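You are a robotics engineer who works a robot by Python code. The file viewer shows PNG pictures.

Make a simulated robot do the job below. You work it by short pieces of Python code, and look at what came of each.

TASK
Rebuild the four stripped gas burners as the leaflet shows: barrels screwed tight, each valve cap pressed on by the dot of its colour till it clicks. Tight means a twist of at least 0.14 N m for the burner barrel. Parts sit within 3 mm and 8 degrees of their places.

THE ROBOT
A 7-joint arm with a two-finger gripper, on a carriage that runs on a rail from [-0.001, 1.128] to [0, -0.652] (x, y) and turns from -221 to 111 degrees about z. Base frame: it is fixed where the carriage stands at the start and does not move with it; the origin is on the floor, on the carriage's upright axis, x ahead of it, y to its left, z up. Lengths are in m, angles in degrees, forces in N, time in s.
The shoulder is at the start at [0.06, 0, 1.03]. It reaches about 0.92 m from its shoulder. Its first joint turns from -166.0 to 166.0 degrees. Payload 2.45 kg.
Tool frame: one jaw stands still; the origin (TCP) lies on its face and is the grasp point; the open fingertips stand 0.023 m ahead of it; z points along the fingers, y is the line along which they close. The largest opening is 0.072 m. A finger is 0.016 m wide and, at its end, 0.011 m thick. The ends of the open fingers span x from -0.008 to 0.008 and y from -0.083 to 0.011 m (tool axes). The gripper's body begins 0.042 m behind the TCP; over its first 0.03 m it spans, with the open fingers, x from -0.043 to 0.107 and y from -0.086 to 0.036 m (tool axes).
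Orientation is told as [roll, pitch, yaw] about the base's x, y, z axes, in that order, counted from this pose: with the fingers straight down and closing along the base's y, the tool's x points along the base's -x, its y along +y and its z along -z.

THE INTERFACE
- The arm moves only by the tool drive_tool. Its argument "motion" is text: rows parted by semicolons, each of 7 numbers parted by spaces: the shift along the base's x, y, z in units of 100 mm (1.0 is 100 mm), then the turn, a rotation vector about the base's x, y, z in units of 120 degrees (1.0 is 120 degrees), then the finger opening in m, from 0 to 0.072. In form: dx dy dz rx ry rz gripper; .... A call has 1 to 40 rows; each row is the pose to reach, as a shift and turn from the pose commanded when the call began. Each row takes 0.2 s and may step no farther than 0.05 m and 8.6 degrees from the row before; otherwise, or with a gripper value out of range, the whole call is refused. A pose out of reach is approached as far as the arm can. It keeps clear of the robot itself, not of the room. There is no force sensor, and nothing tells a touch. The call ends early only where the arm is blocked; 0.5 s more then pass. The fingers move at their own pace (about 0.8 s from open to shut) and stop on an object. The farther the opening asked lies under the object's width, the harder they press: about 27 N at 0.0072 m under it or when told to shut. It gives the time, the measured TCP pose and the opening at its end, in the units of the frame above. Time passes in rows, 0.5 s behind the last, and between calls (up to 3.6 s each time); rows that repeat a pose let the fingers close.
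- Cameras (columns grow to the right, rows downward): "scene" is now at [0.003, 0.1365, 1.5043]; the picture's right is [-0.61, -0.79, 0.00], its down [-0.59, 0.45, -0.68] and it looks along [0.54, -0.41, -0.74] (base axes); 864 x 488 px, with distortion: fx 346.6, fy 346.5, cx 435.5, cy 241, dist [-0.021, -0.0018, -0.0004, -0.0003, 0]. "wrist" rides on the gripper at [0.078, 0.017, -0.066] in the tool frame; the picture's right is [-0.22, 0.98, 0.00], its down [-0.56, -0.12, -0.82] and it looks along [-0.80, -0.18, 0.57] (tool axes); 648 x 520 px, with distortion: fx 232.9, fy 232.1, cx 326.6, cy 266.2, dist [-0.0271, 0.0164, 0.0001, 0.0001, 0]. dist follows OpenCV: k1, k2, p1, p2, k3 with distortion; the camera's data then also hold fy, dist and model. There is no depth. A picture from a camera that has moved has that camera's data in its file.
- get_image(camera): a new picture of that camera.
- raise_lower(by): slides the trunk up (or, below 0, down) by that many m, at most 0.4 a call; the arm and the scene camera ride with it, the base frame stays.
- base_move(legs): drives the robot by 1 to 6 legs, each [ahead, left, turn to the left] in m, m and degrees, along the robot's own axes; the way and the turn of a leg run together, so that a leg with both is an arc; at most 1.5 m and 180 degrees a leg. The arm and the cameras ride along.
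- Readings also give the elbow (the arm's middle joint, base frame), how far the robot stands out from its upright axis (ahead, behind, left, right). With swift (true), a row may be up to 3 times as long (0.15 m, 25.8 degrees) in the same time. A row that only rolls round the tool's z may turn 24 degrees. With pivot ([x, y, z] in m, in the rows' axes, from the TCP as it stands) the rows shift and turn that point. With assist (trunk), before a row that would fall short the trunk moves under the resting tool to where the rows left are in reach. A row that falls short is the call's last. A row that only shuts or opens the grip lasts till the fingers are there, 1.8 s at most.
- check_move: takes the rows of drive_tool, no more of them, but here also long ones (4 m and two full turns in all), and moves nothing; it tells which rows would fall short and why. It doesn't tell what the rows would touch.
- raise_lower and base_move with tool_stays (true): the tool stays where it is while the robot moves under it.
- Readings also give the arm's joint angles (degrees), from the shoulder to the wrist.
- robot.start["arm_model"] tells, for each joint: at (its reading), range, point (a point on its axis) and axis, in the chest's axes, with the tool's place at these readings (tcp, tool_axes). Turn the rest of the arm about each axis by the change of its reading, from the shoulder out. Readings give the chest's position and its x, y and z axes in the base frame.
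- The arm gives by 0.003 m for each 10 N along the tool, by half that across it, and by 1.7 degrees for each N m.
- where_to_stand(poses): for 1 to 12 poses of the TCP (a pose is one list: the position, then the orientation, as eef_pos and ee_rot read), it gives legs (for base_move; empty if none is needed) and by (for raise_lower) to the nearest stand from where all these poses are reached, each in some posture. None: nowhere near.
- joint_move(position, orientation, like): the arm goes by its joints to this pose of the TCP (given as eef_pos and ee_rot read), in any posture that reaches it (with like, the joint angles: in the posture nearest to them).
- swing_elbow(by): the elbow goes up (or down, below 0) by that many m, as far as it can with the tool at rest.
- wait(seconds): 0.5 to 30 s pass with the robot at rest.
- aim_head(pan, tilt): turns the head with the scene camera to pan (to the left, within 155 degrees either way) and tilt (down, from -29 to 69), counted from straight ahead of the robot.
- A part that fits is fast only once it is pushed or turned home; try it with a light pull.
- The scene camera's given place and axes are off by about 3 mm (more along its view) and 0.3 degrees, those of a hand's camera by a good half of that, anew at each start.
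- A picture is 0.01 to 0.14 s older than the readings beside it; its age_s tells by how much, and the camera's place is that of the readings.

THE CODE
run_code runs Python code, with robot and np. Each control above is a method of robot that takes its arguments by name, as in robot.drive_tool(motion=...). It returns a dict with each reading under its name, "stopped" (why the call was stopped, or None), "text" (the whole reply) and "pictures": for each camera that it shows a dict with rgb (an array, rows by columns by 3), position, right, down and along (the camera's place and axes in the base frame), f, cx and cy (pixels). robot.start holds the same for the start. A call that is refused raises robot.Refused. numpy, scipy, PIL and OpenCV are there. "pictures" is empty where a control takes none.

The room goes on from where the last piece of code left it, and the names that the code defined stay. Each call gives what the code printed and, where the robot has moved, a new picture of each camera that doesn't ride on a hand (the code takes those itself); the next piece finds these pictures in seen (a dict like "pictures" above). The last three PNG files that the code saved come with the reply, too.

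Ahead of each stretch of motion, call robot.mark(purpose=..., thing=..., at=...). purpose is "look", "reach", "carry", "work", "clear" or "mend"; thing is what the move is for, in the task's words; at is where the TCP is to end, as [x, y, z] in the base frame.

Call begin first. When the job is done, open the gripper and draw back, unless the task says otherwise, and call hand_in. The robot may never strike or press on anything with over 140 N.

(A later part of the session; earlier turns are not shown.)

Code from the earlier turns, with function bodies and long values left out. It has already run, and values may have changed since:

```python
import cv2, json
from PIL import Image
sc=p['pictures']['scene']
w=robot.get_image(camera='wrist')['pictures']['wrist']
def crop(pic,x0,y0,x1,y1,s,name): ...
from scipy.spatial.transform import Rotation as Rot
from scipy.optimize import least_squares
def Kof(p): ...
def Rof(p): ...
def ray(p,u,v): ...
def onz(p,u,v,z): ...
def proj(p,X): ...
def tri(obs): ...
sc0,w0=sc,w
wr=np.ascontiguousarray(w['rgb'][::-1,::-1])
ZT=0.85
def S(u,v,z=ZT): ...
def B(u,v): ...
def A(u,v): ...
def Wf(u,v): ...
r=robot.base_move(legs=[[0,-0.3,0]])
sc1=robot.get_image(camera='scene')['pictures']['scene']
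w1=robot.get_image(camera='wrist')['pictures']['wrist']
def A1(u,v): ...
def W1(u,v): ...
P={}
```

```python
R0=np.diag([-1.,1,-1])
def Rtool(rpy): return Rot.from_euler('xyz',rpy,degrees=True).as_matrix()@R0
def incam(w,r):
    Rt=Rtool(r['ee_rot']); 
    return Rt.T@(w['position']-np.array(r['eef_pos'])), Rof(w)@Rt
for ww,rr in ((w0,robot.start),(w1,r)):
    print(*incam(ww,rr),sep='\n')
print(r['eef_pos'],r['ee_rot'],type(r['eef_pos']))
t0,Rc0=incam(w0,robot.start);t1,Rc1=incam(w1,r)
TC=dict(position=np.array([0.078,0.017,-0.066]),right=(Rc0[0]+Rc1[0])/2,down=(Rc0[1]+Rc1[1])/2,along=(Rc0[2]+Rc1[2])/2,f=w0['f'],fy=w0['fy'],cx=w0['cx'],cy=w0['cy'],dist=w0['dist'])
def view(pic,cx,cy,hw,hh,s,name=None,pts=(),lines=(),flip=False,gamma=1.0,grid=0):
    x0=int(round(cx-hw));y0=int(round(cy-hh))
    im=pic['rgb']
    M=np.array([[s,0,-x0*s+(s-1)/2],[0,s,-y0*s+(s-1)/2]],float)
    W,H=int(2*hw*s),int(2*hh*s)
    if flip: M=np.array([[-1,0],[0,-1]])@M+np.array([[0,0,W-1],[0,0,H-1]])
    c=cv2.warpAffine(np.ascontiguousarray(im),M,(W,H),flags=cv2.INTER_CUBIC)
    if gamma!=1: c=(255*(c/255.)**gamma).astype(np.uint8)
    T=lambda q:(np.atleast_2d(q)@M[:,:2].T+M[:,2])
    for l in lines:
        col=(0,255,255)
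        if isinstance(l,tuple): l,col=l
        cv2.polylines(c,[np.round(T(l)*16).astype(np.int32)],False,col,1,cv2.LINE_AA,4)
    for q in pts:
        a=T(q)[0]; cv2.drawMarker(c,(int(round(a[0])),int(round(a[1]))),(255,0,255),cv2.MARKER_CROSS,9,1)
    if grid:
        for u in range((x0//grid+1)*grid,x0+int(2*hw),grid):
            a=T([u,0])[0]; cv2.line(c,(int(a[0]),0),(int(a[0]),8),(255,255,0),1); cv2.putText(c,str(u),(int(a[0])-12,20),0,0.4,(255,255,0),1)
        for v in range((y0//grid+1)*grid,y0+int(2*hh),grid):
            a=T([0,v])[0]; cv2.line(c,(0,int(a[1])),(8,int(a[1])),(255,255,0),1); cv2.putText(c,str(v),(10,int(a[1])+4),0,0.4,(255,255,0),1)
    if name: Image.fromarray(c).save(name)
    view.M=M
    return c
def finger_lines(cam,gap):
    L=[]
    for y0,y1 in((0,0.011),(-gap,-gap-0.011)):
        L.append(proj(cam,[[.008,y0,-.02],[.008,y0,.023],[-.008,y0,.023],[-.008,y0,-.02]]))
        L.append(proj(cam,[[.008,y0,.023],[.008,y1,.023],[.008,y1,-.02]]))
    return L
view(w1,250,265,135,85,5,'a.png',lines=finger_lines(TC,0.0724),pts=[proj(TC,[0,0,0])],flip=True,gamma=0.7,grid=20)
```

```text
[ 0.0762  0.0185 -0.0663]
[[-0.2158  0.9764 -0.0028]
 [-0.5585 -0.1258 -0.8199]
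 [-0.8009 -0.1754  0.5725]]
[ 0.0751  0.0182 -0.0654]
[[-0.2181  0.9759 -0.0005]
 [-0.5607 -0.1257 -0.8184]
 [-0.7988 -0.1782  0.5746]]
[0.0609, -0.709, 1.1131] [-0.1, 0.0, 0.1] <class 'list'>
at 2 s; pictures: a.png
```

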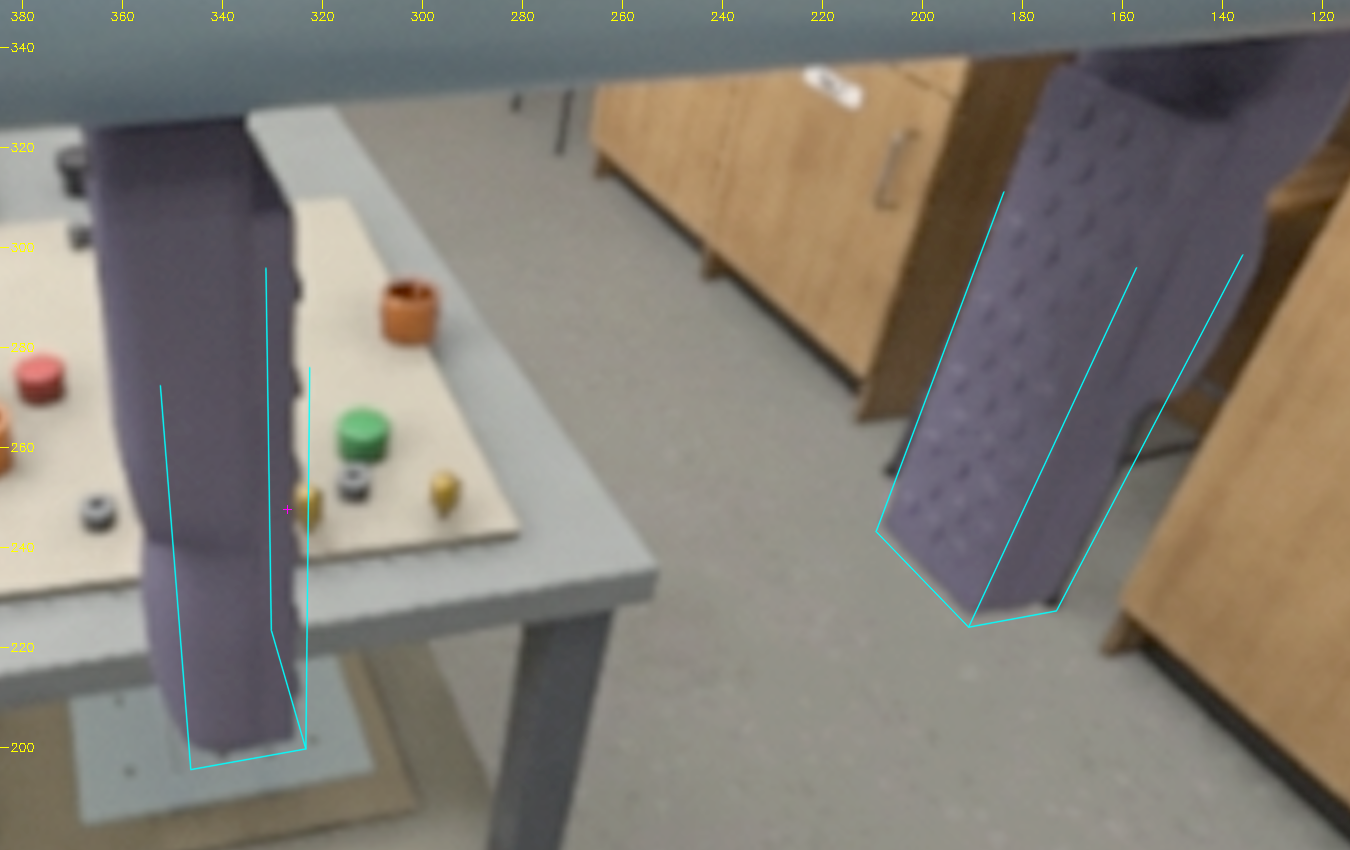

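```python
from scipy.spatial.transform import Slerp
AM=robot.start['arm_model']
def fk(q,chest=None):
    T=np.eye(4)
    for i in range(7):
        a=np.array(AM['axis'][i]);a=a/np.linalg.norm(a);p=np.array(AM['point'][i])
        R=Rot.from_rotvec(a*np.radians(q[i]-AM['at'][i])).as_matrix()
        Ti=np.eye(4);Ti[:3,:3]=R;Ti[:3,3]=p-R@p;T=T@Ti
    E=np.eye(4);E[:3,:3]=np.array(AM['tool_axes']).T;E[:3,3]=AM['tcp']
    T=T@E
    if chest is not None: T[:3,3]+=chest
    return T
def Ry(yaw): return Rtool([0,0,yaw])
class St: pass
st=St(); st.p=np.array([0.0612,-0.7097,1.1126]); st.R=Rtool([0,0,0.05]); st.g=0.072; st.r=r; st.log=[]
def plan(wps,vmax=0.046,v0=0.012,v1=0.006,acc=0.014,blend=0.05,wmax=8.2):
    # wps: (pos,R or None,grip or None); returns list of (pos,R,g)
    Ps=[st.p.copy()];Rs=[st.R];G=[st.g]
    for wp in wps:
        Ps.append(np.array(wp[0],float));Rs.append(wp[1] if len(wp)>1 and wp[1] is not None else Rs[-1]);G.append(wp[2] if len(wp)>2 and wp[2] is not None else G[-1])
    Ps=np.array(Ps);n=len(Ps)-1
    sl=Slerp(np.arange(n+1),Rot.from_matrix(np.array(Rs)))
    u=np.linspace(0,n,200*n+1)
    X=np.array([np.interp(u,np.arange(n+1),Ps[:,k]) for k in range(3)]).T
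    L=np.linalg.norm(np.diff(Ps,axis=0),axis=1)
    for i in range(1,n):
        if min(L[i-1],L[i])<1e-5: continue
        a=min(blend,L[i-1]*0.5)/L[i-1];b=min(blend,L[i]*0.5)/L[i]
        m=(u>=i-a)&(u<=i+b);t=np.where(u[m]<i,0.5*(u[m]-i+a)/a,0.5+0.5*(u[m]-i)/b)[:,None]
        A_=Ps[i]+(Ps[i-1]-Ps[i])*a;B_=Ps[i]+(Ps[i+1]-Ps[i])*b
        X[m]=(1-t)**2*A_+2*t*(1-t)*Ps[i]+t**2*B_
    RR=sl(u);dang=np.degrees((RR[1:]*RR[:-1].inv()).magnitude())
    ds=np.maximum(np.linalg.norm(np.diff(X,axis=0),axis=1),dang/wmax*vmax)+1e-9
    s=np.r_[0,np.cumsum(ds)];sm=(s[1:]+s[:-1])/2
    v=np.minimum(vmax,np.minimum(np.sqrt(v0**2+2*acc*sm),np.sqrt(v1**2+2*acc*(s[-1]-sm))))
    t=np.r_[0,np.cumsum(ds/v)];N=max(1,int(np.ceil(t[-1])))
    uu=np.interp(np.linspace(0,t[-1],N+1)[1:],t,u)
    return [(np.array([np.interp(x,u,X[:,k]) for k in range(3)]),sl(min(x,n)).as_matrix(),G[min(n,int(np.ceil(x-1e-9)))]) for x in uu]
def rows(tr):
    out=[]
    for p,R,g in tr:
        d=(p-st.p)*10;rv=np.degrees(Rot.from_matrix(R@st.R.T).as_rotvec())/120
        out.append(' '.join('%.5f'%x for x in (*d,*rv))+' %.4f'%g)
    return '; '.join(out)
def report(r):
    e=np.array(r['eef_pos'])-st.p; er=np.degrees(Rot.from_matrix(Rtool(r['ee_rot'])@st.R.T).as_rotvec())
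    print('t',r['t'],'stop',r['stopped'],'cmd',st.p,'err mm',np.round(e*1000,1),'deg',np.round(er,2),'gap',r['finger_gap'],'q',r['joint angles'],'chest',r['chest position'])
def run(tr,**kw):
    while tr:
        k=0
        while k<min(40,len(tr)) and Rot.from_matrix(tr[k][1]@st.R.T).magnitude()<np.radians(178): k+=1
        part,tr=tr[:k],tr[k:]
        r=robot.drive_tool(motion=rows(part),**kw)
        st.p,st.R,st.g=part[-1][0].copy(),part[-1][1],part[-1][2];st.r=r
        st.log.append((st.p.copy(),st.R.copy(),{k:v for k,v in r.items() if k!='pictures'}))
        report(r)
        if r['stopped']: print(r['text']);break
    return r
def check(tr):
    c=robot.check_move(motion=rows(tr[-40:] if len(tr)>40 else tr));print(len(tr),'rows:',c['text'])
PICS=[]
def snap(tag=''):
    p=robot.get_image(camera='wrist')['pictures']['wrist']
    p=dict(p);p.update(tag=tag,cmd=(st.p.copy(),st.R.copy()),meas=(np.array(st.r['eef_pos']),Rtool(st.r['ee_rot'])),gap=st.r['finger_gap'],q=st.r['joint angles'],chest=st.r['chest position'])
    PICS.append(p);return p
def tcp_for(c,R,D,dx=0.0):
    # TCP so that the axis point c lies at tool (dx,-D/2,0)
    return np.array(c,float)-R@np.array([dx,-D/2,0])
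Rg=Ry(-25)
pre=tcp_for([0.4059,-0.82,0.867+0.023+0.045],Rg,0.028)
tr=plan([(pre+[0,0,0.07],Rg,0.04),(pre,)],blend=0.12)
check(tr)
print(robot.where_to_stand(poses=[[0.61,0.125,0.93,0,0,-25],[0.406,-0.81,0.88,0,0,-25],[0.504,-0.86,0.88,0,0,-25]])['text'])
```

```text
12 rows: every row is in reach
legs: None
by: None
at 2 s; pictures: scene
```

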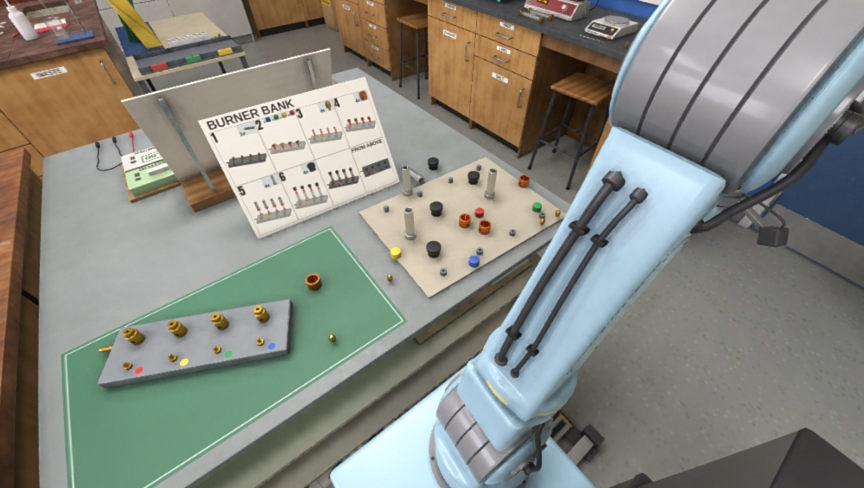

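```python
for n,p in dict(s1=[0.562,0.147,0.905],s1h=[0.562,0.147,0.96],p1=[0.613,0.125,0.935],p1h=[0.613,0.125,1.04],p2h=[0.58,0.052,1.04],c3=[0.508,-0.86,0.885],j4=[0.353,-0.835,0.88],b3=[0.53,-0.745,0.95],h3=[0.61,-0.755,0.89],b2=[0.683,-0.565,0.95]).items():
    c=robot.check_move(motion=rows([(np.array([0.42,-0.6,1.05]),Rg,0.04),(np.array(p),Rg,0.04)]))
    print(n,np.round(np.linalg.norm(np.array(p)+[0,0,0.1816]-[0.06,-0.2985,1.03]),3),c['text'][:300])
```

```text
s1 0.674 every row is in reach
s1h 0.68 every row is in reach
p1 0.702 every row is in reach
p1h 0.722 every row is in reach
p2h 0.656 every row is in reach
c3 0.719 every row is in reach
j4 0.612 every row is in reach
b3 0.656 every row is in reach
h3 0.716 every row is in reach
b2 0.685 every row is in reach
at 2 s; pictures: scene
```

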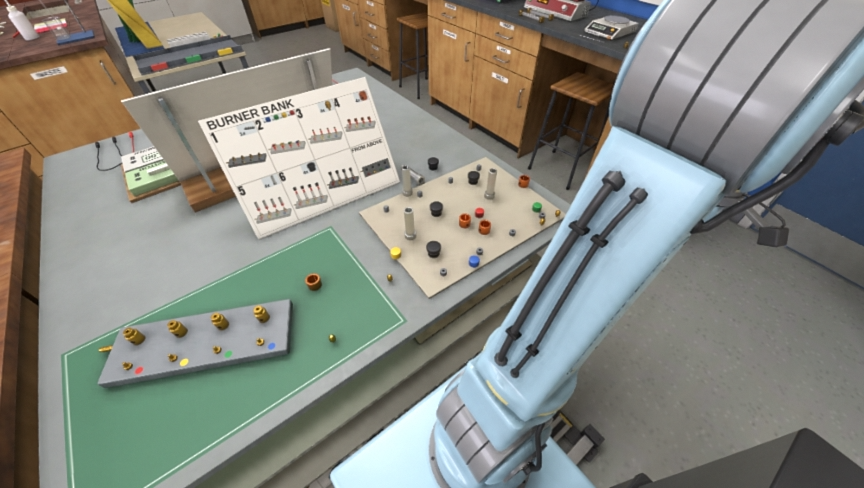

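```python
robot.mark(purpose='reach',thing='green valve cap',at=[0.411,-0.809,0.88])
r=run(tr)
w=snap('green_pre')
print(w['position'],w['age_s']);print(*incam(w,r),sep='\n')
view(w,324,260,324,260,2,'a.png',flip=True)
u,v=proj(w,P['green'])
view(w,u,v,90,65,7,'b.png',flip=True,grid=10,pts=[(u,v)])
```

```text
t 5.1 stop None cmd [ 0.4118 -0.8073  0.935 ] err mm [ 1.  -0.6  0.6] deg [ 0.01 -0.22 -0.1 ] gap 0.04 q [58.1, 48.7, 4.9, 76.0, -21.9, 64.9, -44.9] chest [0.0004, -0.2994, 1.0305]
[ 0.3514 -0.7595  0.9998] 0.127
[ 0.0759  0.0179 -0.0644]
[[-0.2189  0.9758  0.    ]
 [-0.5599 -0.1256 -0.819 ]
 [-0.7992 -0.1792  0.5738]]
at 5 s; pictures: scene, a.png, b.png
```

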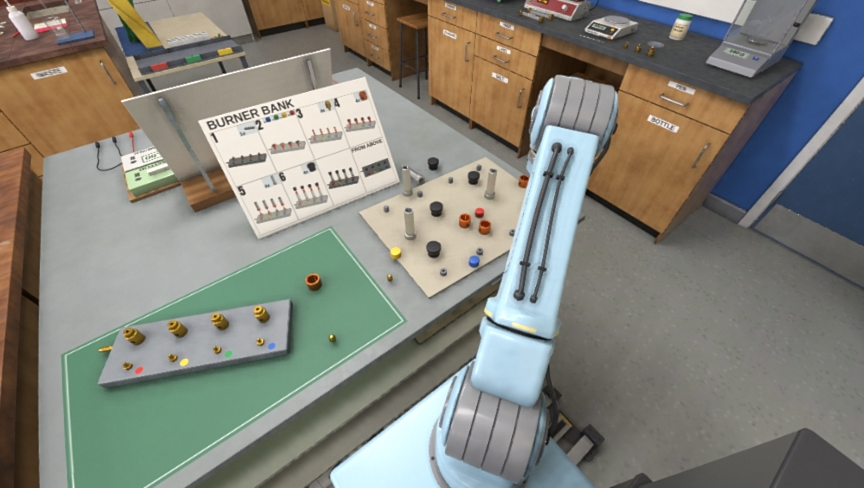

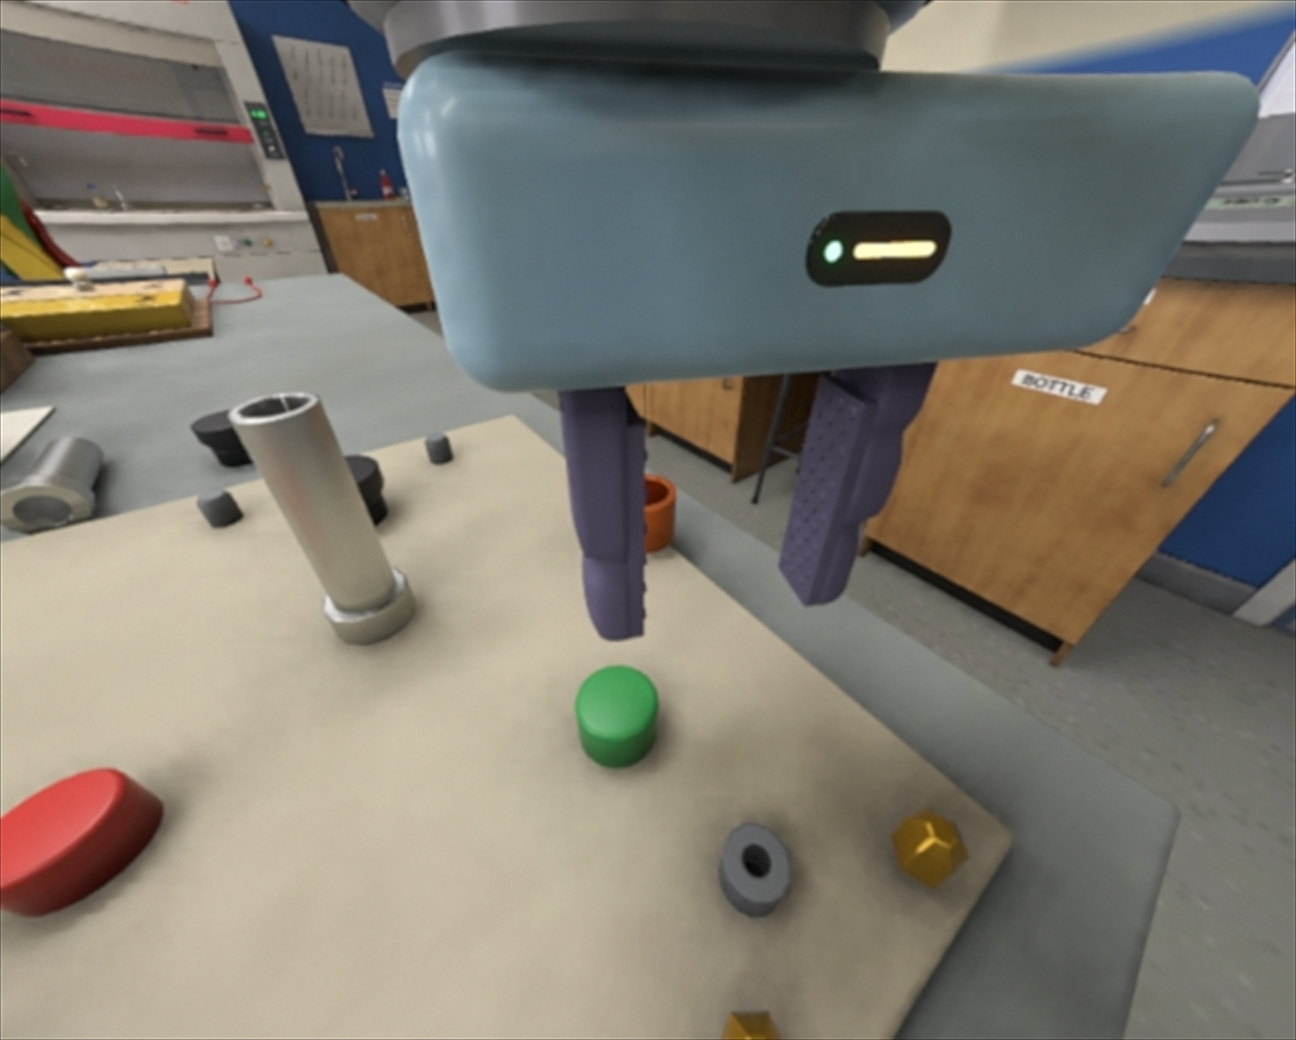

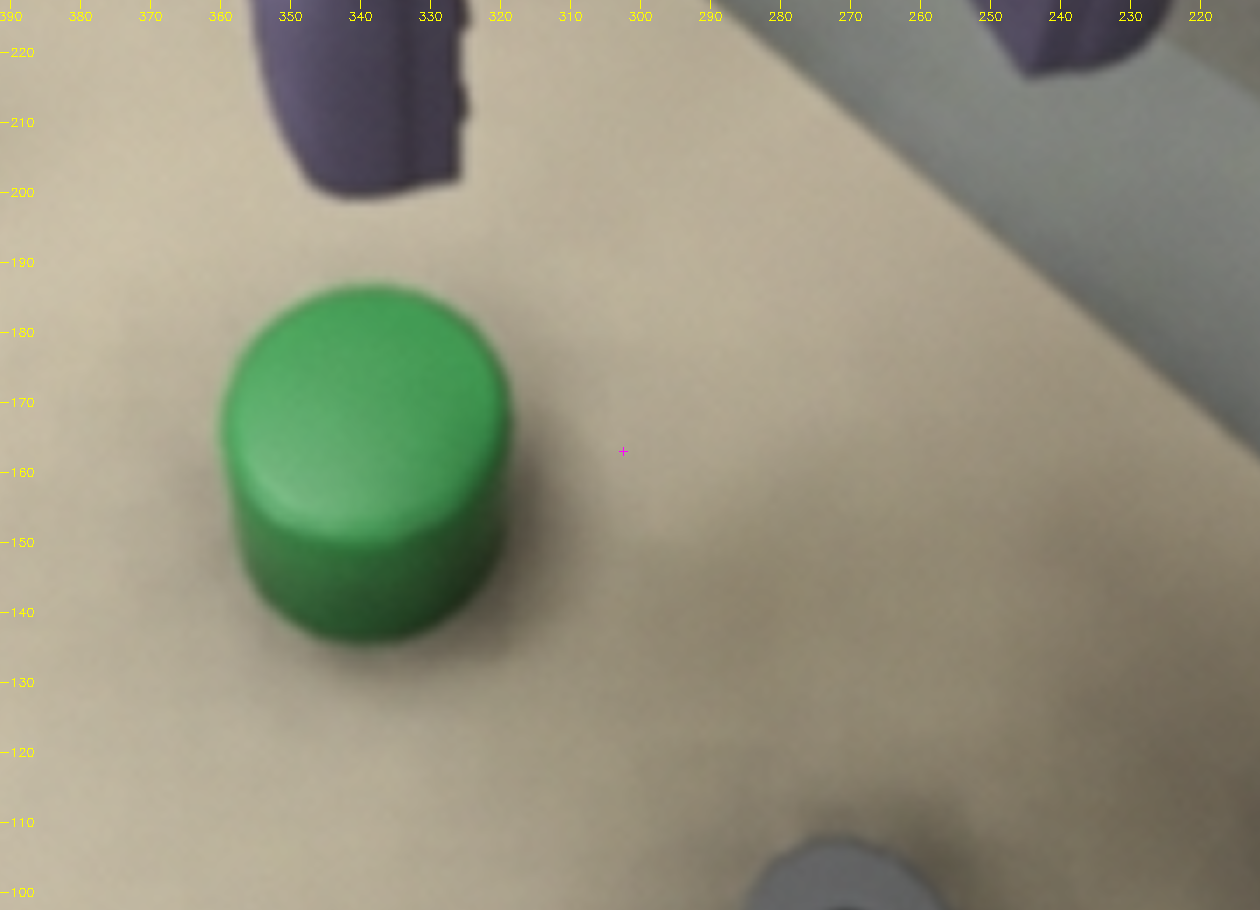

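```python
def F2(x,y): return 647-(x/2-0.25),519-(y/2-0.25)
print(onz(w,338.5,168,0.867),P['green'])
print('n4',onz(w,*F2(756,860),0.862),P['n4'])
print('j4',onz(w,*F2(930,846),0.866),P['j4'])
print('red',onz(w,*F2(50,832),0.867),P['red'])
print('b3',onz(w,*F2(275,410),0.945),P['b3'])
print('corner',onz(w,*F2(1012,838),0.853),onz(sc1,*A1(945,420),0.853),onz(w1,*W1(1099,438),0.853))
print('corner2',onz(w,*F2(514,416),0.853),onz(sc1,*A1(622,188),0.853),onz(w1,*W1(996,240),0.853))
print('green',onz(sc1,*A1(828,381),0.867),onz(w1,*W1(1007,375),0.867))
print(w['right'],w['down'],w['along'])
```

```text
[ 0.4221 -0.8044  0.867 ] [ 0.4059 -0.82    0.8669]
n4 [ 0.3686 -0.8084  0.862 ] [ 0.3755 -0.8074  0.8617]
j4 [ 0.3437 -0.843   0.866 ] [ 0.3508 -0.8407  0.8679]
red [ 0.4804 -0.6739  0.867 ] [ 0.4837 -0.6765  0.8692]
b3 [ 0.521  -0.7521  0.945 ] [ 0.5198 -0.7465  0.9509]
corner [ 0.3303 -0.8707  0.853 ] [ 0.3394 -0.8691  0.853 ] [ 0.3344 -0.8683  0.853 ]
corner2 [ 0.6748 -0.8856  0.853 ] [ 0.6793 -0.8821  0.853 ] [ 0.6746 -0.8821  0.853 ]
green [ 0.4066 -0.8209  0.867 ] [ 0.4045 -0.8192  0.867 ]
[0.6121 0.7908 0.0025] [ 0.4506 -0.3513  0.8208] [ 0.6499 -0.5013 -0.5713]
at 5 s; pictures: none, as the robot has not moved
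```

```python
w2=snap('green_pre2')
d=np.abs(w2['rgb'].astype(int)-w['rgb'].astype(int)).max(2)
print(d.max(),np.percentile(d,99.9),w2['position'],w2['age_s'])
a=view(w2,338,165,60,45,5,flip=True,grid=10)
b=view(sc1,540,212,30,22.5,10,pts=[proj(sc1,[0.4221,-0.8044,0.867])])
c=view(w1,312,258,30,22.5,10,pts=[proj(w1,[0.4221,-0.8044,0.867])],flip=True)
d=view(w0,200,280,30,22.5,10,pts=[proj(w0,[0.4221,-0.8044,0.867]),proj(w0,[0.405,-0.82,0.867])],flip=True)
Image.fromarray(np.vstack([np.hstack([a,b]),np.hstack([c,d])])).save('a.png')
```

```text
188 174.0 [ 0.3513 -0.7595  0.9999] 0.104
at 5 s; pictures: a.png
```

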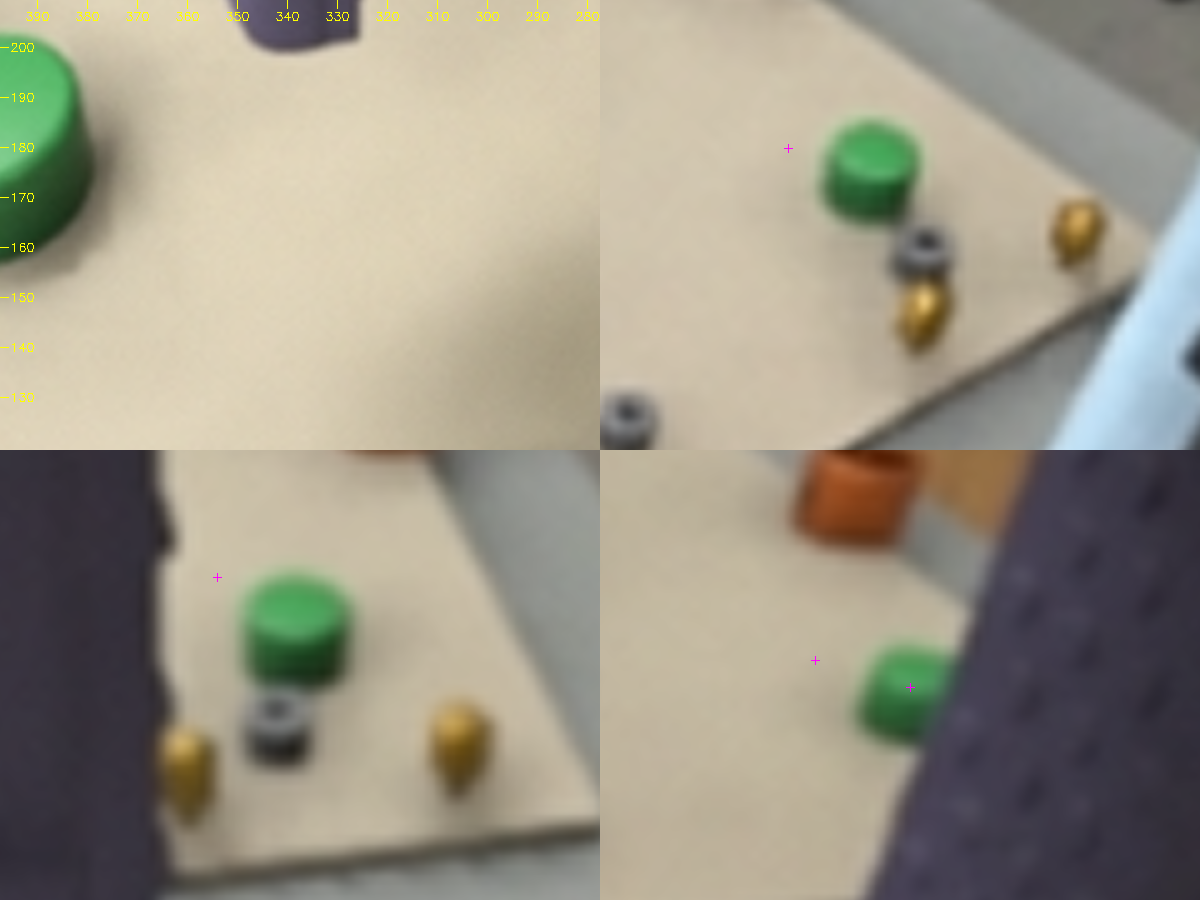

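```python
w3=snap('green_pre3')
d=np.abs(w3['rgb'].astype(int)-w2['rgb'].astype(int)).max(2)
print(d.max(),np.percentile(d,99.9),w3['position'],w3['age_s'])
view(w3,324,260,324,260,2,'a.png',flip=True)
s=robot.get_image(camera='scene');print(s['text'],s['taken'])
sc2=s['pictures']['scene']
crop(sc2,330,110,650,330,4,'b.png')
```

```text
28 23.0 [ 0.3513 -0.7595  0.9999] 0.104
taken
at 5 s; pictures: a.png, b.png
```

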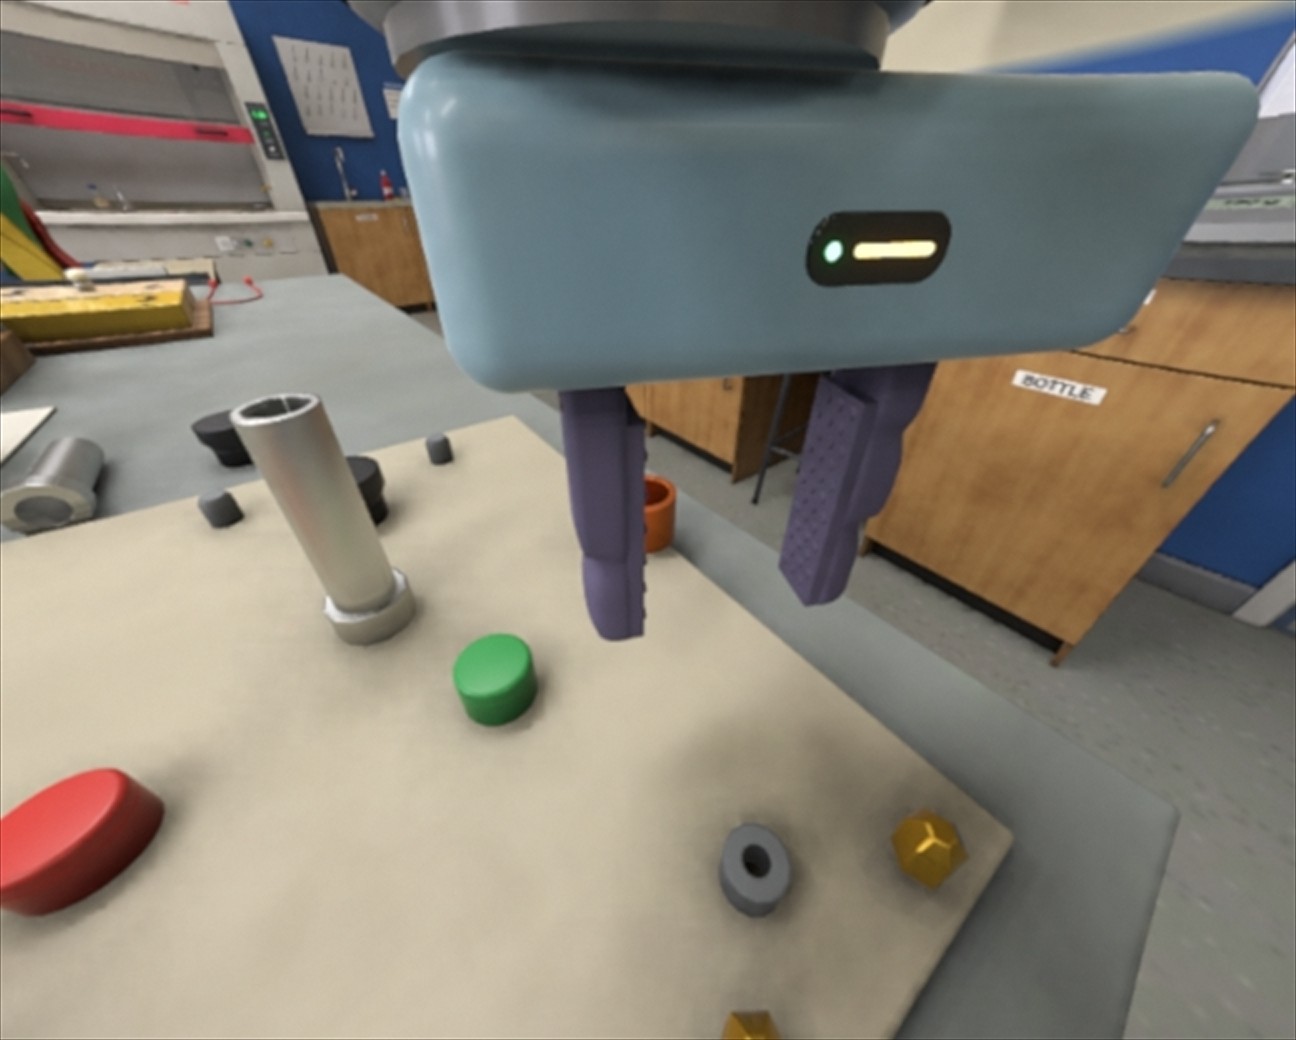

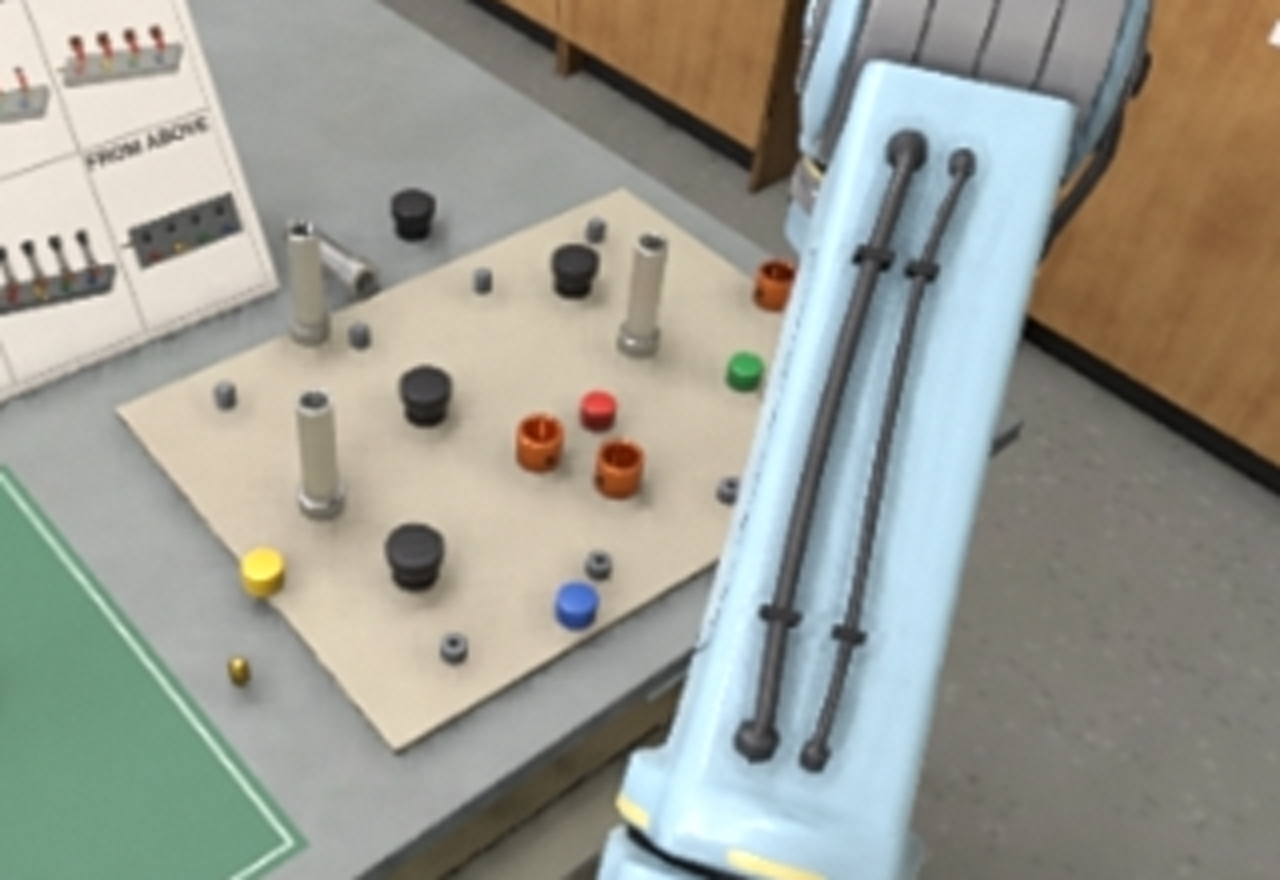

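```python
a=view(w3,335,225,30,40,10,flip=True,gamma=0.6,grid=5)
b=view(w3,243,245,30,40,10,flip=True,gamma=0.6,grid=5)
Image.fromarray(np.hstack([a,b])).save('a.png')
a=view(w0,190,255,30,40,10,flip=True,gamma=0.6,grid=5)
b=view(w3,225,305,30,40,10,flip=True,gamma=0.6,grid=5)
Image.fromarray(np.hstack([a,b])).save('b.png')
view(w3,220,80,70,45,9,'c.png',flip=True,grid=10)
```

```text
at 5 s; pictures: a.png, b.png, c.png
```

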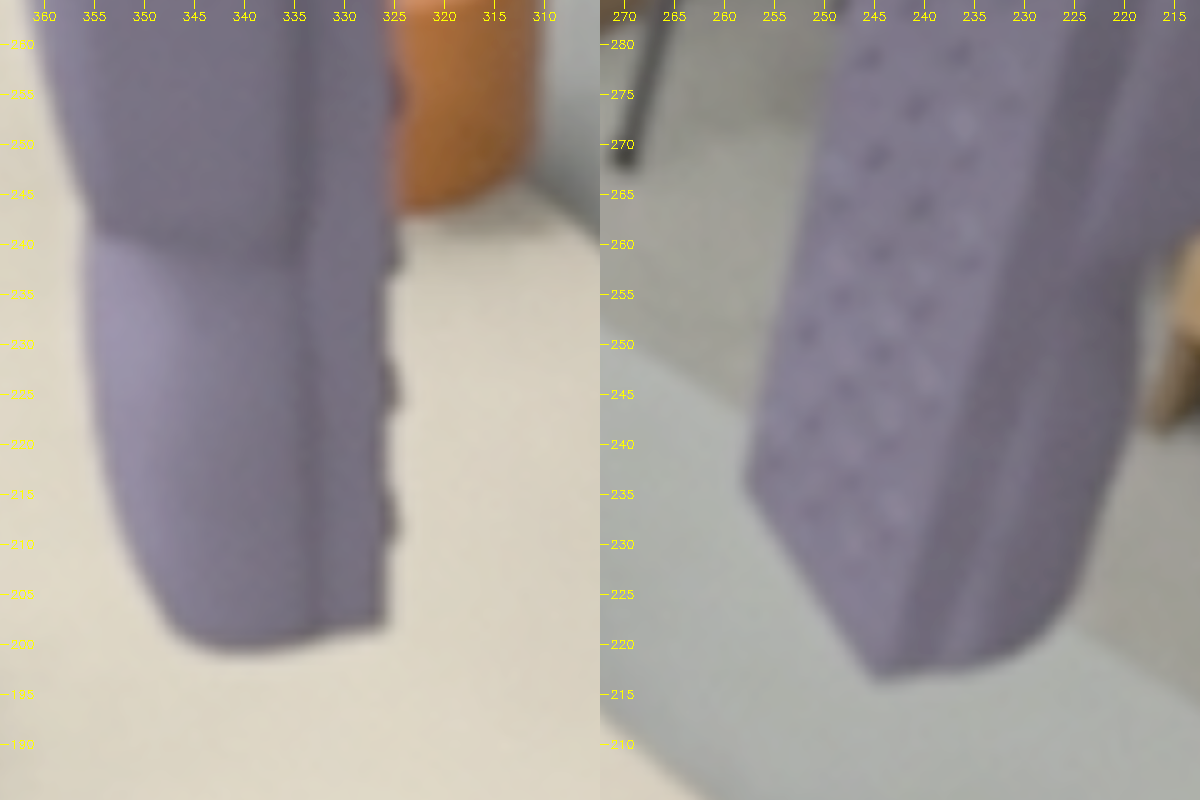

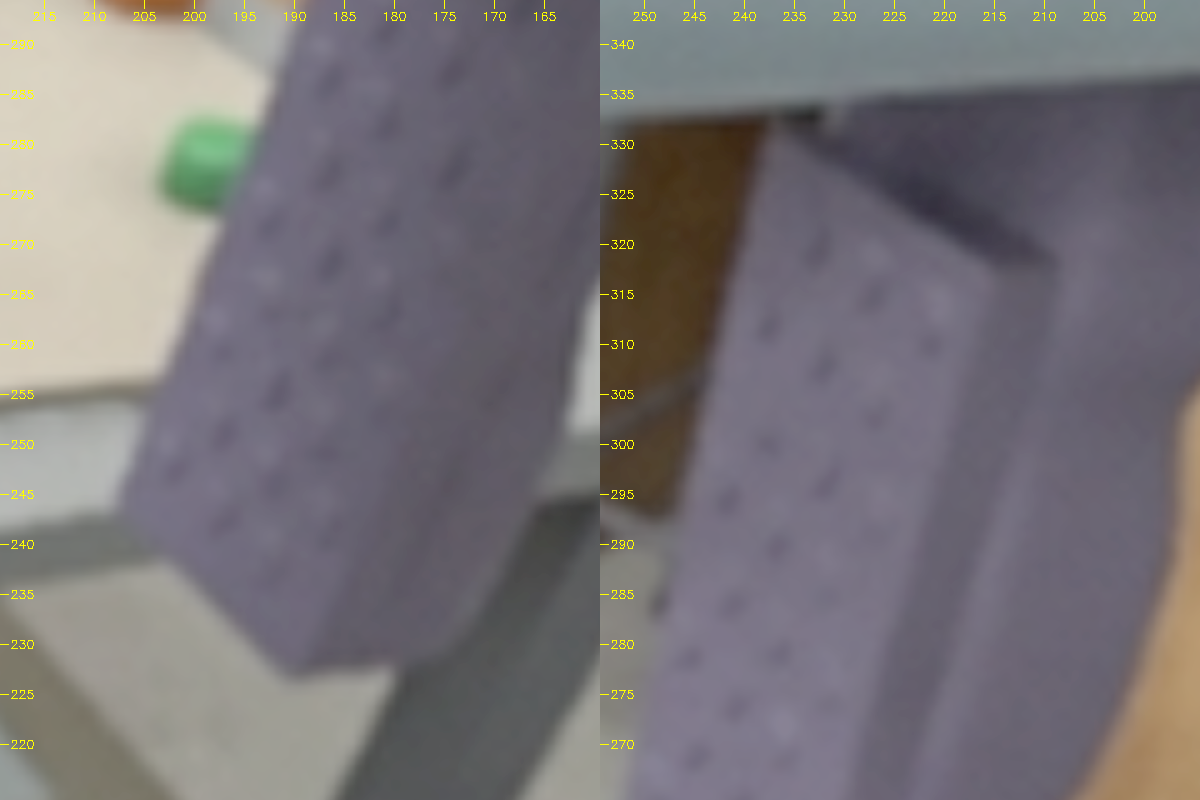

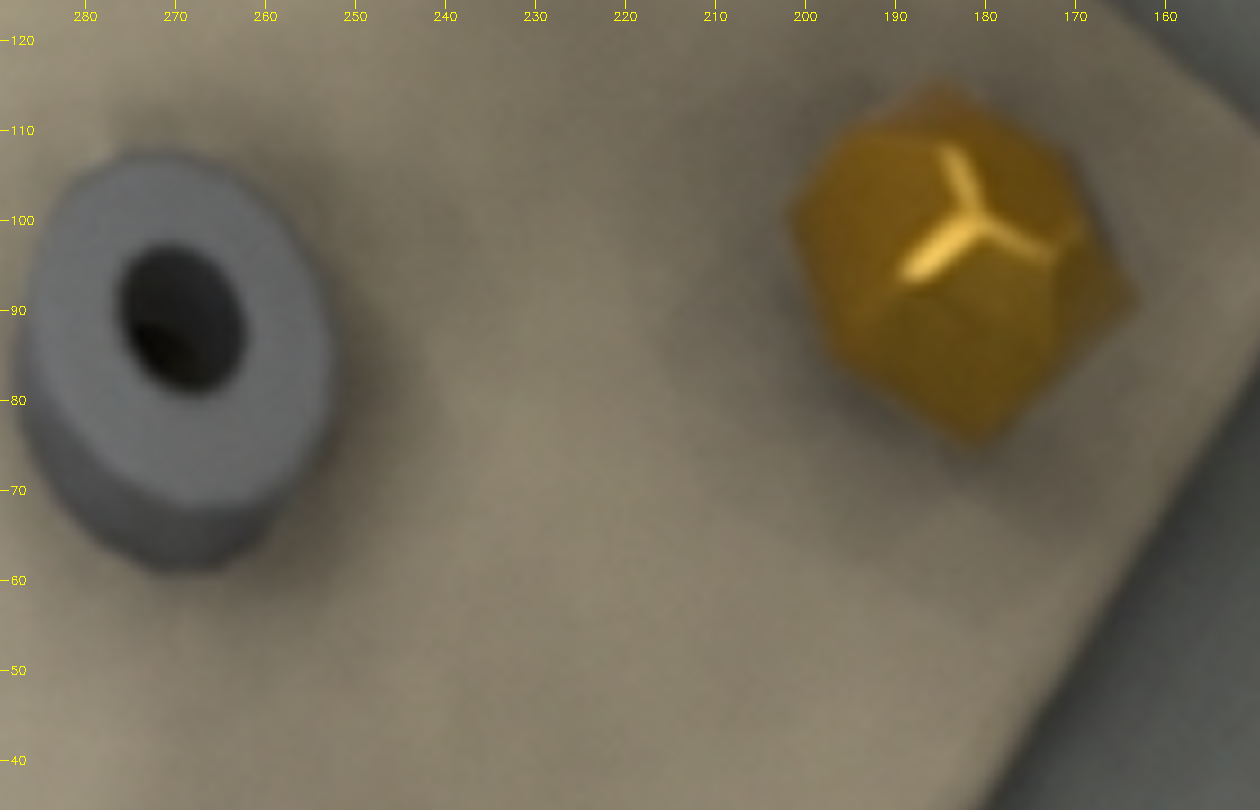

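```python
Rs_=[incam(w0,robot.start)[1],Rc1,incam(w,st.r)[1]]
RCN=Rot.from_matrix(np.array(Rs_)).mean().as_matrix(); TCN=np.array([0.0757,0.0182,-0.0654])
def mkcam(t,R,base=w0):
    c=dict(base);c.update(position=np.array(t),right=R[0],down=R[1],along=R[2]);return c
def fres(x):
    t=x[:3];R=Rot.from_rotvec(x[3:6]).as_matrix()@RCN;c=mkcam(t,R);hw,zt,ztop,g1,g2=x[6:]
    X=[[hw,0,zt],[hw,-g1,zt],[-hw,-g1,zt],[hw,-g1,ztop],[-hw,-g1,ztop],[hw,-g2,zt],[-hw,-g2,zt]]
    U=[[325.7,201.4],[244.8,216.0],[258.2,236.3],[215,317.5],[237,332],[190.3,226.1],[207.8,243.4]]
    e=(proj(c,X)-U).ravel()/0.3
    e2=(proj(c,[[hw,0,-0.003],[hw,0,-0.02]])[:,0]-[325.6,325.5])/0.3
    return np.r_[e,e2,x[3:6]/np.radians(0.2),(hw-0.008)/0.0003,(zt-0.023)/0.0004,(g1-0.04)/0.0004,(g2-0.0724)/0.0004,(t-TCN)/0.003]
s=least_squares(fres,np.r_[TCN,0,0,0,0.008,0.023,-0.023,0.04,0.0724],x_scale=1e-3)
print(s.x*1000,np.degrees(s.x[3:6]),np.round(s.fun,1),np.sqrt(np.diag(np.linalg.inv(s.jac.T@s.jac)))*1000)
```

```text
[ 76.1681  15.6096 -63.0452  -0.9108  -0.8118   1.9405   7.4869  22.9565 -30.3124  40.8485  72.0658] [-0.0522 -0.0465  0.1112] [ 0.   0.   0.1 -0.4  0.7 -1.1  0.5  1.  -0.6 -1.1 -0.7 -0.9  0.5  2.4 -0.2 -0.2 -0.3 -0.2  0.6 -1.7 -0.1  2.1 -0.8  0.2 -0.9  0.8] [0.4785 0.2354 0.6945 2.9089 2.5429 1.758  0.0821 0.3966 0.5031 0.2129 0.3447]
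at 5 s; pictures: none, as the robot has not moved
```

```python
from scipy.ndimage import map_coordinates
CAL=dict(t=np.array([0.0762,0.0160,-0.0631]),r=s.x[3:6].copy())
def toolpose(p):
    Rt=Rof(p).T@RCN; return np.array(p['position'])-Rt@TCN,Rt
def cc(p):
    pt,Rt=toolpose(p); R=Rot.from_rotvec(CAL['r']).as_matrix()@Rof(p)
    return mkcam(pt+Rt@CAL['t'],R,p)
def ct(p):  # camera in tool frame
    return mkcam(CAL['t'],Rot.from_rotvec(CAL['r']).as_matrix()@RCN,p)
def circ(c,r,n=48,ph=0,Rm=None):
    a=ph+np.arange(n)*2*np.pi/n; X=np.c_[r*np.cos(a),r*np.sin(a),0*a]
    if Rm is not None: X=X@Rm.T
    return X+np.array(c)
def rev(c,prof,n=48,ph=0,Rm=None):
    X=np.vstack([circ([0,0,z],r,n,ph) for r,z in prof])
    if Rm is not None: X=X@Rm.T
    return X+np.array(c)
def finger_polys(p):
    c=ct(p);g=p['gap'];out=[]
    for y0,sg in((0,1),(-g,-1)):
        X=[[x,y0+sg*y,z] for x in(-.008,.0085) for y,z in((-0.0003,.0235),(.011,.0235),(.0145,0.012),(.015,0),(.018,-.04),(-0.0003,-.04))]
        out.append(cv2.convexHull(proj(c,X).astype(np.float32))[:,0])
    out.append(np.array([[0,350],[240,330],[400,320],[425,335],[455,470],[455,519],[0,519]],np.float32))
    return out
def samples(cam,model,x,occ,step=1.0,marg=1.2):
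    pcs=model(x);S_=[];uvs=[proj(cam,q['X']) for q in pcs]
    hulls=[cv2.convexHull(u.astype(np.float32),returnPoints=False)[:,0] for u in uvs]
    polys=[u[h].astype(np.float32) for u,h in zip(uvs,hulls)]
    for k,(q,u,h) in enumerate(zip(pcs,uvs,hulls)):
        if q.get('skip'): continue
        cen=u[h].mean(0);carry=0
        for i,j in zip(h,np.roll(h,-1)):
            d=u[j]-u[i];L=np.linalg.norm(d)
            if L<1e-9: continue
            n=np.array([d[1],-d[0]])/L
            if n@(u[i]-cen)<0:n=-n
            t=carry
            while t<L:
                pt=u[i]+d*t/L;pp=(float(pt[0]),float(pt[1]))
                ok=3<pt[0]<cam['rgb'].shape[1]-4 and 3<pt[1]<cam['rgb'].shape[0]-4
                ok=ok and all(cv2.pointPolygonTest(o,pp,True)<-marg for o in occ) and all(cv2.pointPolygonTest(polys[m],pp,True)<-marg for m in q.get('hid',[]))
                if ok and 'use' in q: ok=q['use'](q['X'][i]*(1-t/L)+q['X'][j]*t/L,n)
                if ok:S_.append((k,i,j,t/L,*pt,*n))
                t+=step
            carry=t-L
    return np.array(S_),polys
def edges(img,pts,ns,rad,sig=0.6):
    f=img if img.dtype==np.float32 else img.astype(np.float32)
    if f.ndim==2:f=f[...,None]
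    f=cv2.GaussianBlur(f,(0,0),sig).reshape(f.shape)
    ts=np.arange(-rad-0.5,rad+0.51,0.125);Q=pts[:,None,:]+ns[:,None,:]*ts[None,:,None]
    x0,y0=np.maximum(np.floor(Q.reshape(-1,2).min(0)).astype(int)-4,0);x1,y1=np.ceil(Q.reshape(-1,2).max(0)).astype(int)+5
    pr=np.stack([map_coordinates(f[y0:y1,x0:x1,c],[Q[...,1]-y0,Q[...,0]-x0],order=3,mode='nearest') for c in range(f.shape[2])],-1)
    g=np.linalg.norm(pr[:,8:]-pr[:,:-8],axis=2);tt=ts[4:-4]
    k=g.argmax(1);ok=(k>0)&(k<len(tt)-1);return tt[k],g.max(1),ok
def fit(views,model,x0,sig,rads=(4,2.5,1.5,1.5),gmin=6,feat=None,verbose=True,extra=None):
    # views: list of (cam,occ[,model]); sig: prior sigmas (0 = fixed)
    x0=np.array(x0,float);sig=np.array(sig,float);fr=sig>0;x=x0.copy()
    for rad in rads:
        D=[]
        for v in views:
            cam,occ=v[:2];md=v[2] if len(v)>2 else model
            S_,_=samples(cam,md,x,occ)
            if len(S_)==0: continue
            img=feat(cam['rgb']) if feat else cam['rgb']
            off,g,ok=edges(img,S_[:,4:6],S_[:,6:8],rad);ok&=g>gmin
            S_=S_[ok];D.append((cam,md,S_,S_[:,4:6]+S_[:,6:8]*off[ok,None],np.clip(g[ok]/25,0.2,1)))
        def res(y,raw=False):
            xx=x0.copy();xx[fr]=x0[fr]+y*sig[fr];out=[]
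            for cam,md,S_,E,wt in D:
                pcs=md(xx);base=np.r_[0,np.cumsum([len(q['X']) for q in pcs])];X=np.vstack([q['X'] for q in pcs])
                b=base[S_[:,0].astype(int)];t=S_[:,3:4]
                u=np.atleast_2d(proj(cam,X[b+S_[:,1].astype(int)]))*(1-t)+np.atleast_2d(proj(cam,X[b+S_[:,2].astype(int)]))*t
                e=((u-E)*S_[:,6:8]).sum(1)
                if raw: out.append(e);continue
                e=e*wt/0.35;out.append(np.sign(e)*np.sqrt(np.log1p(e**2*2)/2))
            if raw:return np.concatenate(out)
            return np.concatenate(out+[y]+([np.atleast_1d(extra(xx))] if extra else []))
        sol=least_squares(res,(x-x0)[fr]/sig[fr],diff_step=None,method='lm');x=x0.copy();x[fr]=x0[fr]+sol.x*sig[fr]
    e=res(sol.x,True);sd=np.zeros(len(x));sd[fr]=np.sqrt(np.diag(np.linalg.inv(sol.jac.T@sol.jac)))*sig[fr]
    fit.D=D;fit.sd=sd;fit.med=np.median(np.abs(e));fit.n=len(e)
    if verbose:print('fit',np.round(x*1000,2),'sd',np.round(sd*1000,2),'n',len(e),'med',round(fit.med,2))
    return x
def show(cam,model,x,name=None,hw=45,hh=40,s=8,flip=True,gamma=0.8,cen=None,extra=()):
    _,polys=samples(cam,model,x,[])
    c=np.vstack(polys).mean(0) if cen is None else cen
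    return view(cam,c[0],c[1],hw,hh,s,name,lines=[np.vstack([q,q[:1]]) for q in polys]+list(extra),flip=flip,gamma=gamma,grid=10)
def cap_model(x):  # x,y,zbottom,r,h,chamfer
    return [dict(X=rev(x[:3],[(x[3],0),(x[3],x[4]-x[5]),(x[3]-x[5],x[4])]))]
c3_=cc(w3)
g0=onz(c3_,*F2(495,665),0.868);print(g0)
xg=fit([(c3_,finger_polys(w3))],cap_model,[g0[0],g0[1],0.853,0.0128,0.015,0.001],[.01,.01,0,.003,.003,.0005])
a=show(c3_,cap_model,xg)
c1_=cc(w)
xg1=fit([(c1_,finger_polys(w))],cap_model,[0.4221,-0.806,0.853,0.0128,0.015,0.001],[.01,.01,0,.003,.003,.0005])
b=show(c1_,cap_model,xg1)
Image.fromarray(np.hstack([a,b])).save('a.png')
print(toolpose(w3)[0],st.p)
print(tri([(cc(w3),*F2(1012,838)),(cc(w1),*W1(1099,438))]),tri([(cc(w3),269.3,89),(cc(w1),*W1(1001,404))]))
```

```text
[ 0.4542 -0.781   0.868 ]
fit [ 454.76 -780.41  853.     12.5    16.72    0.95] sd [0.08 0.03 0.   0.04 0.52 0.49] n 141 med 0.12
fit [ 419.29 -804.95  853.     12.61   16.54    0.96] sd [0.06 0.05 0.   0.05 0.52 0.49] n 151 med 0.12
[ 0.4123 -0.8082  0.9347] [ 0.4118 -0.8073  0.935 ]
(array([ 0.3295, -0.8685,  0.8551]), [array([ 0.6, -1.3]), array([-0.3,  0.2])]) (array([ 0.366 , -0.8066,  0.8676]), [array([ 1. , -1.2]), array([-0.3,  0.1])])
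at 5 s; pictures: a.png
```

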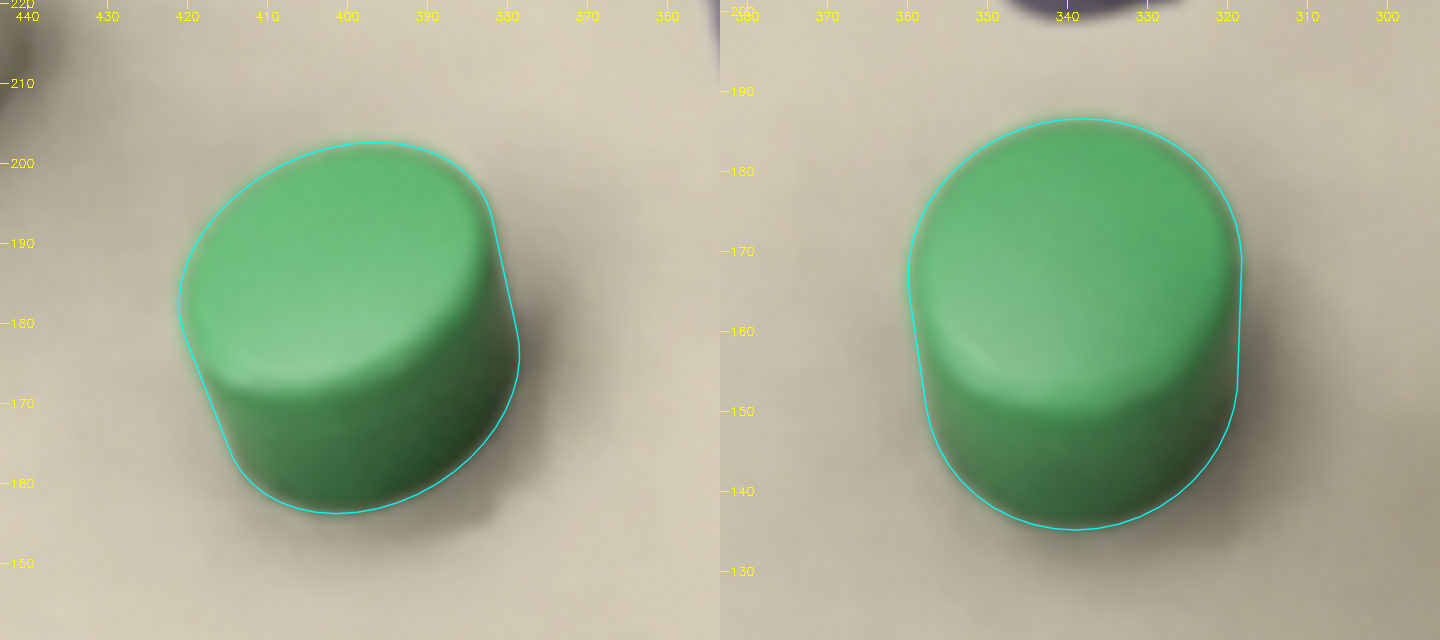

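```python
Rg=Ry(15)
pre=tcp_for([xg[0],xg[1],0.853+0.0166+0.023+0.014],Rg,0.025+0.003)
robot.mark(purpose='reach',thing='green valve cap',at=[pre[0],pre[1],0.88])
r=run(plan([(pre+[0,0,0.02],Rg,0.04),(pre,)],blend=0.03))
w4=snap('green_pre4')
print(toolpose(w4)[0],np.degrees(Rot.from_matrix(toolpose(w4)[1]@st.R.T).as_rotvec()))
xg2=fit([(cc(w4),finger_polys(w4))],cap_model,xg,[.01,.01,0,.003,.003,0])
xg3=fit([(cc(w4),finger_polys(w4)),(c3_,finger_polys(w3))],cap_model,xg,[.01,.01,.01,.003,.003,0])
a=show(cc(w4),cap_model,xg3);b=show(c3_,cap_model,xg3)
Image.fromarray(np.hstack([a,b])).save('a.png')
view(w4,324,260,324,260,2,'b.png',flip=True)
```

```text
t 7.4 stop None cmd [ 0.4511 -0.7669  0.9066] err mm [ 2.5  0.3 -1.6] deg [0.19 0.05 0.1 ] gap 0.04 q [57.8, 50.5, 13.5, 79.5, -29.5, 60.4, -71.9] chest [0.0003, -0.2993, 1.0305]
[ 0.4515 -0.7685  0.9066] [-0.0452  0.0469  0.0507]
fit [ 453.62 -780.24  853.      8.79   16.31    0.95] sd [2.61 1.88 0.   2.09 2.91 0.  ] n 14 med 0.44
fit [ 454.31 -780.32  853.63   12.45   16.65    0.95] sd [5.39 0.98 7.43 0.64 0.82 0.  ] n 142 med 0.12
at 7 s; pictures: scene, a.png, b.png
```

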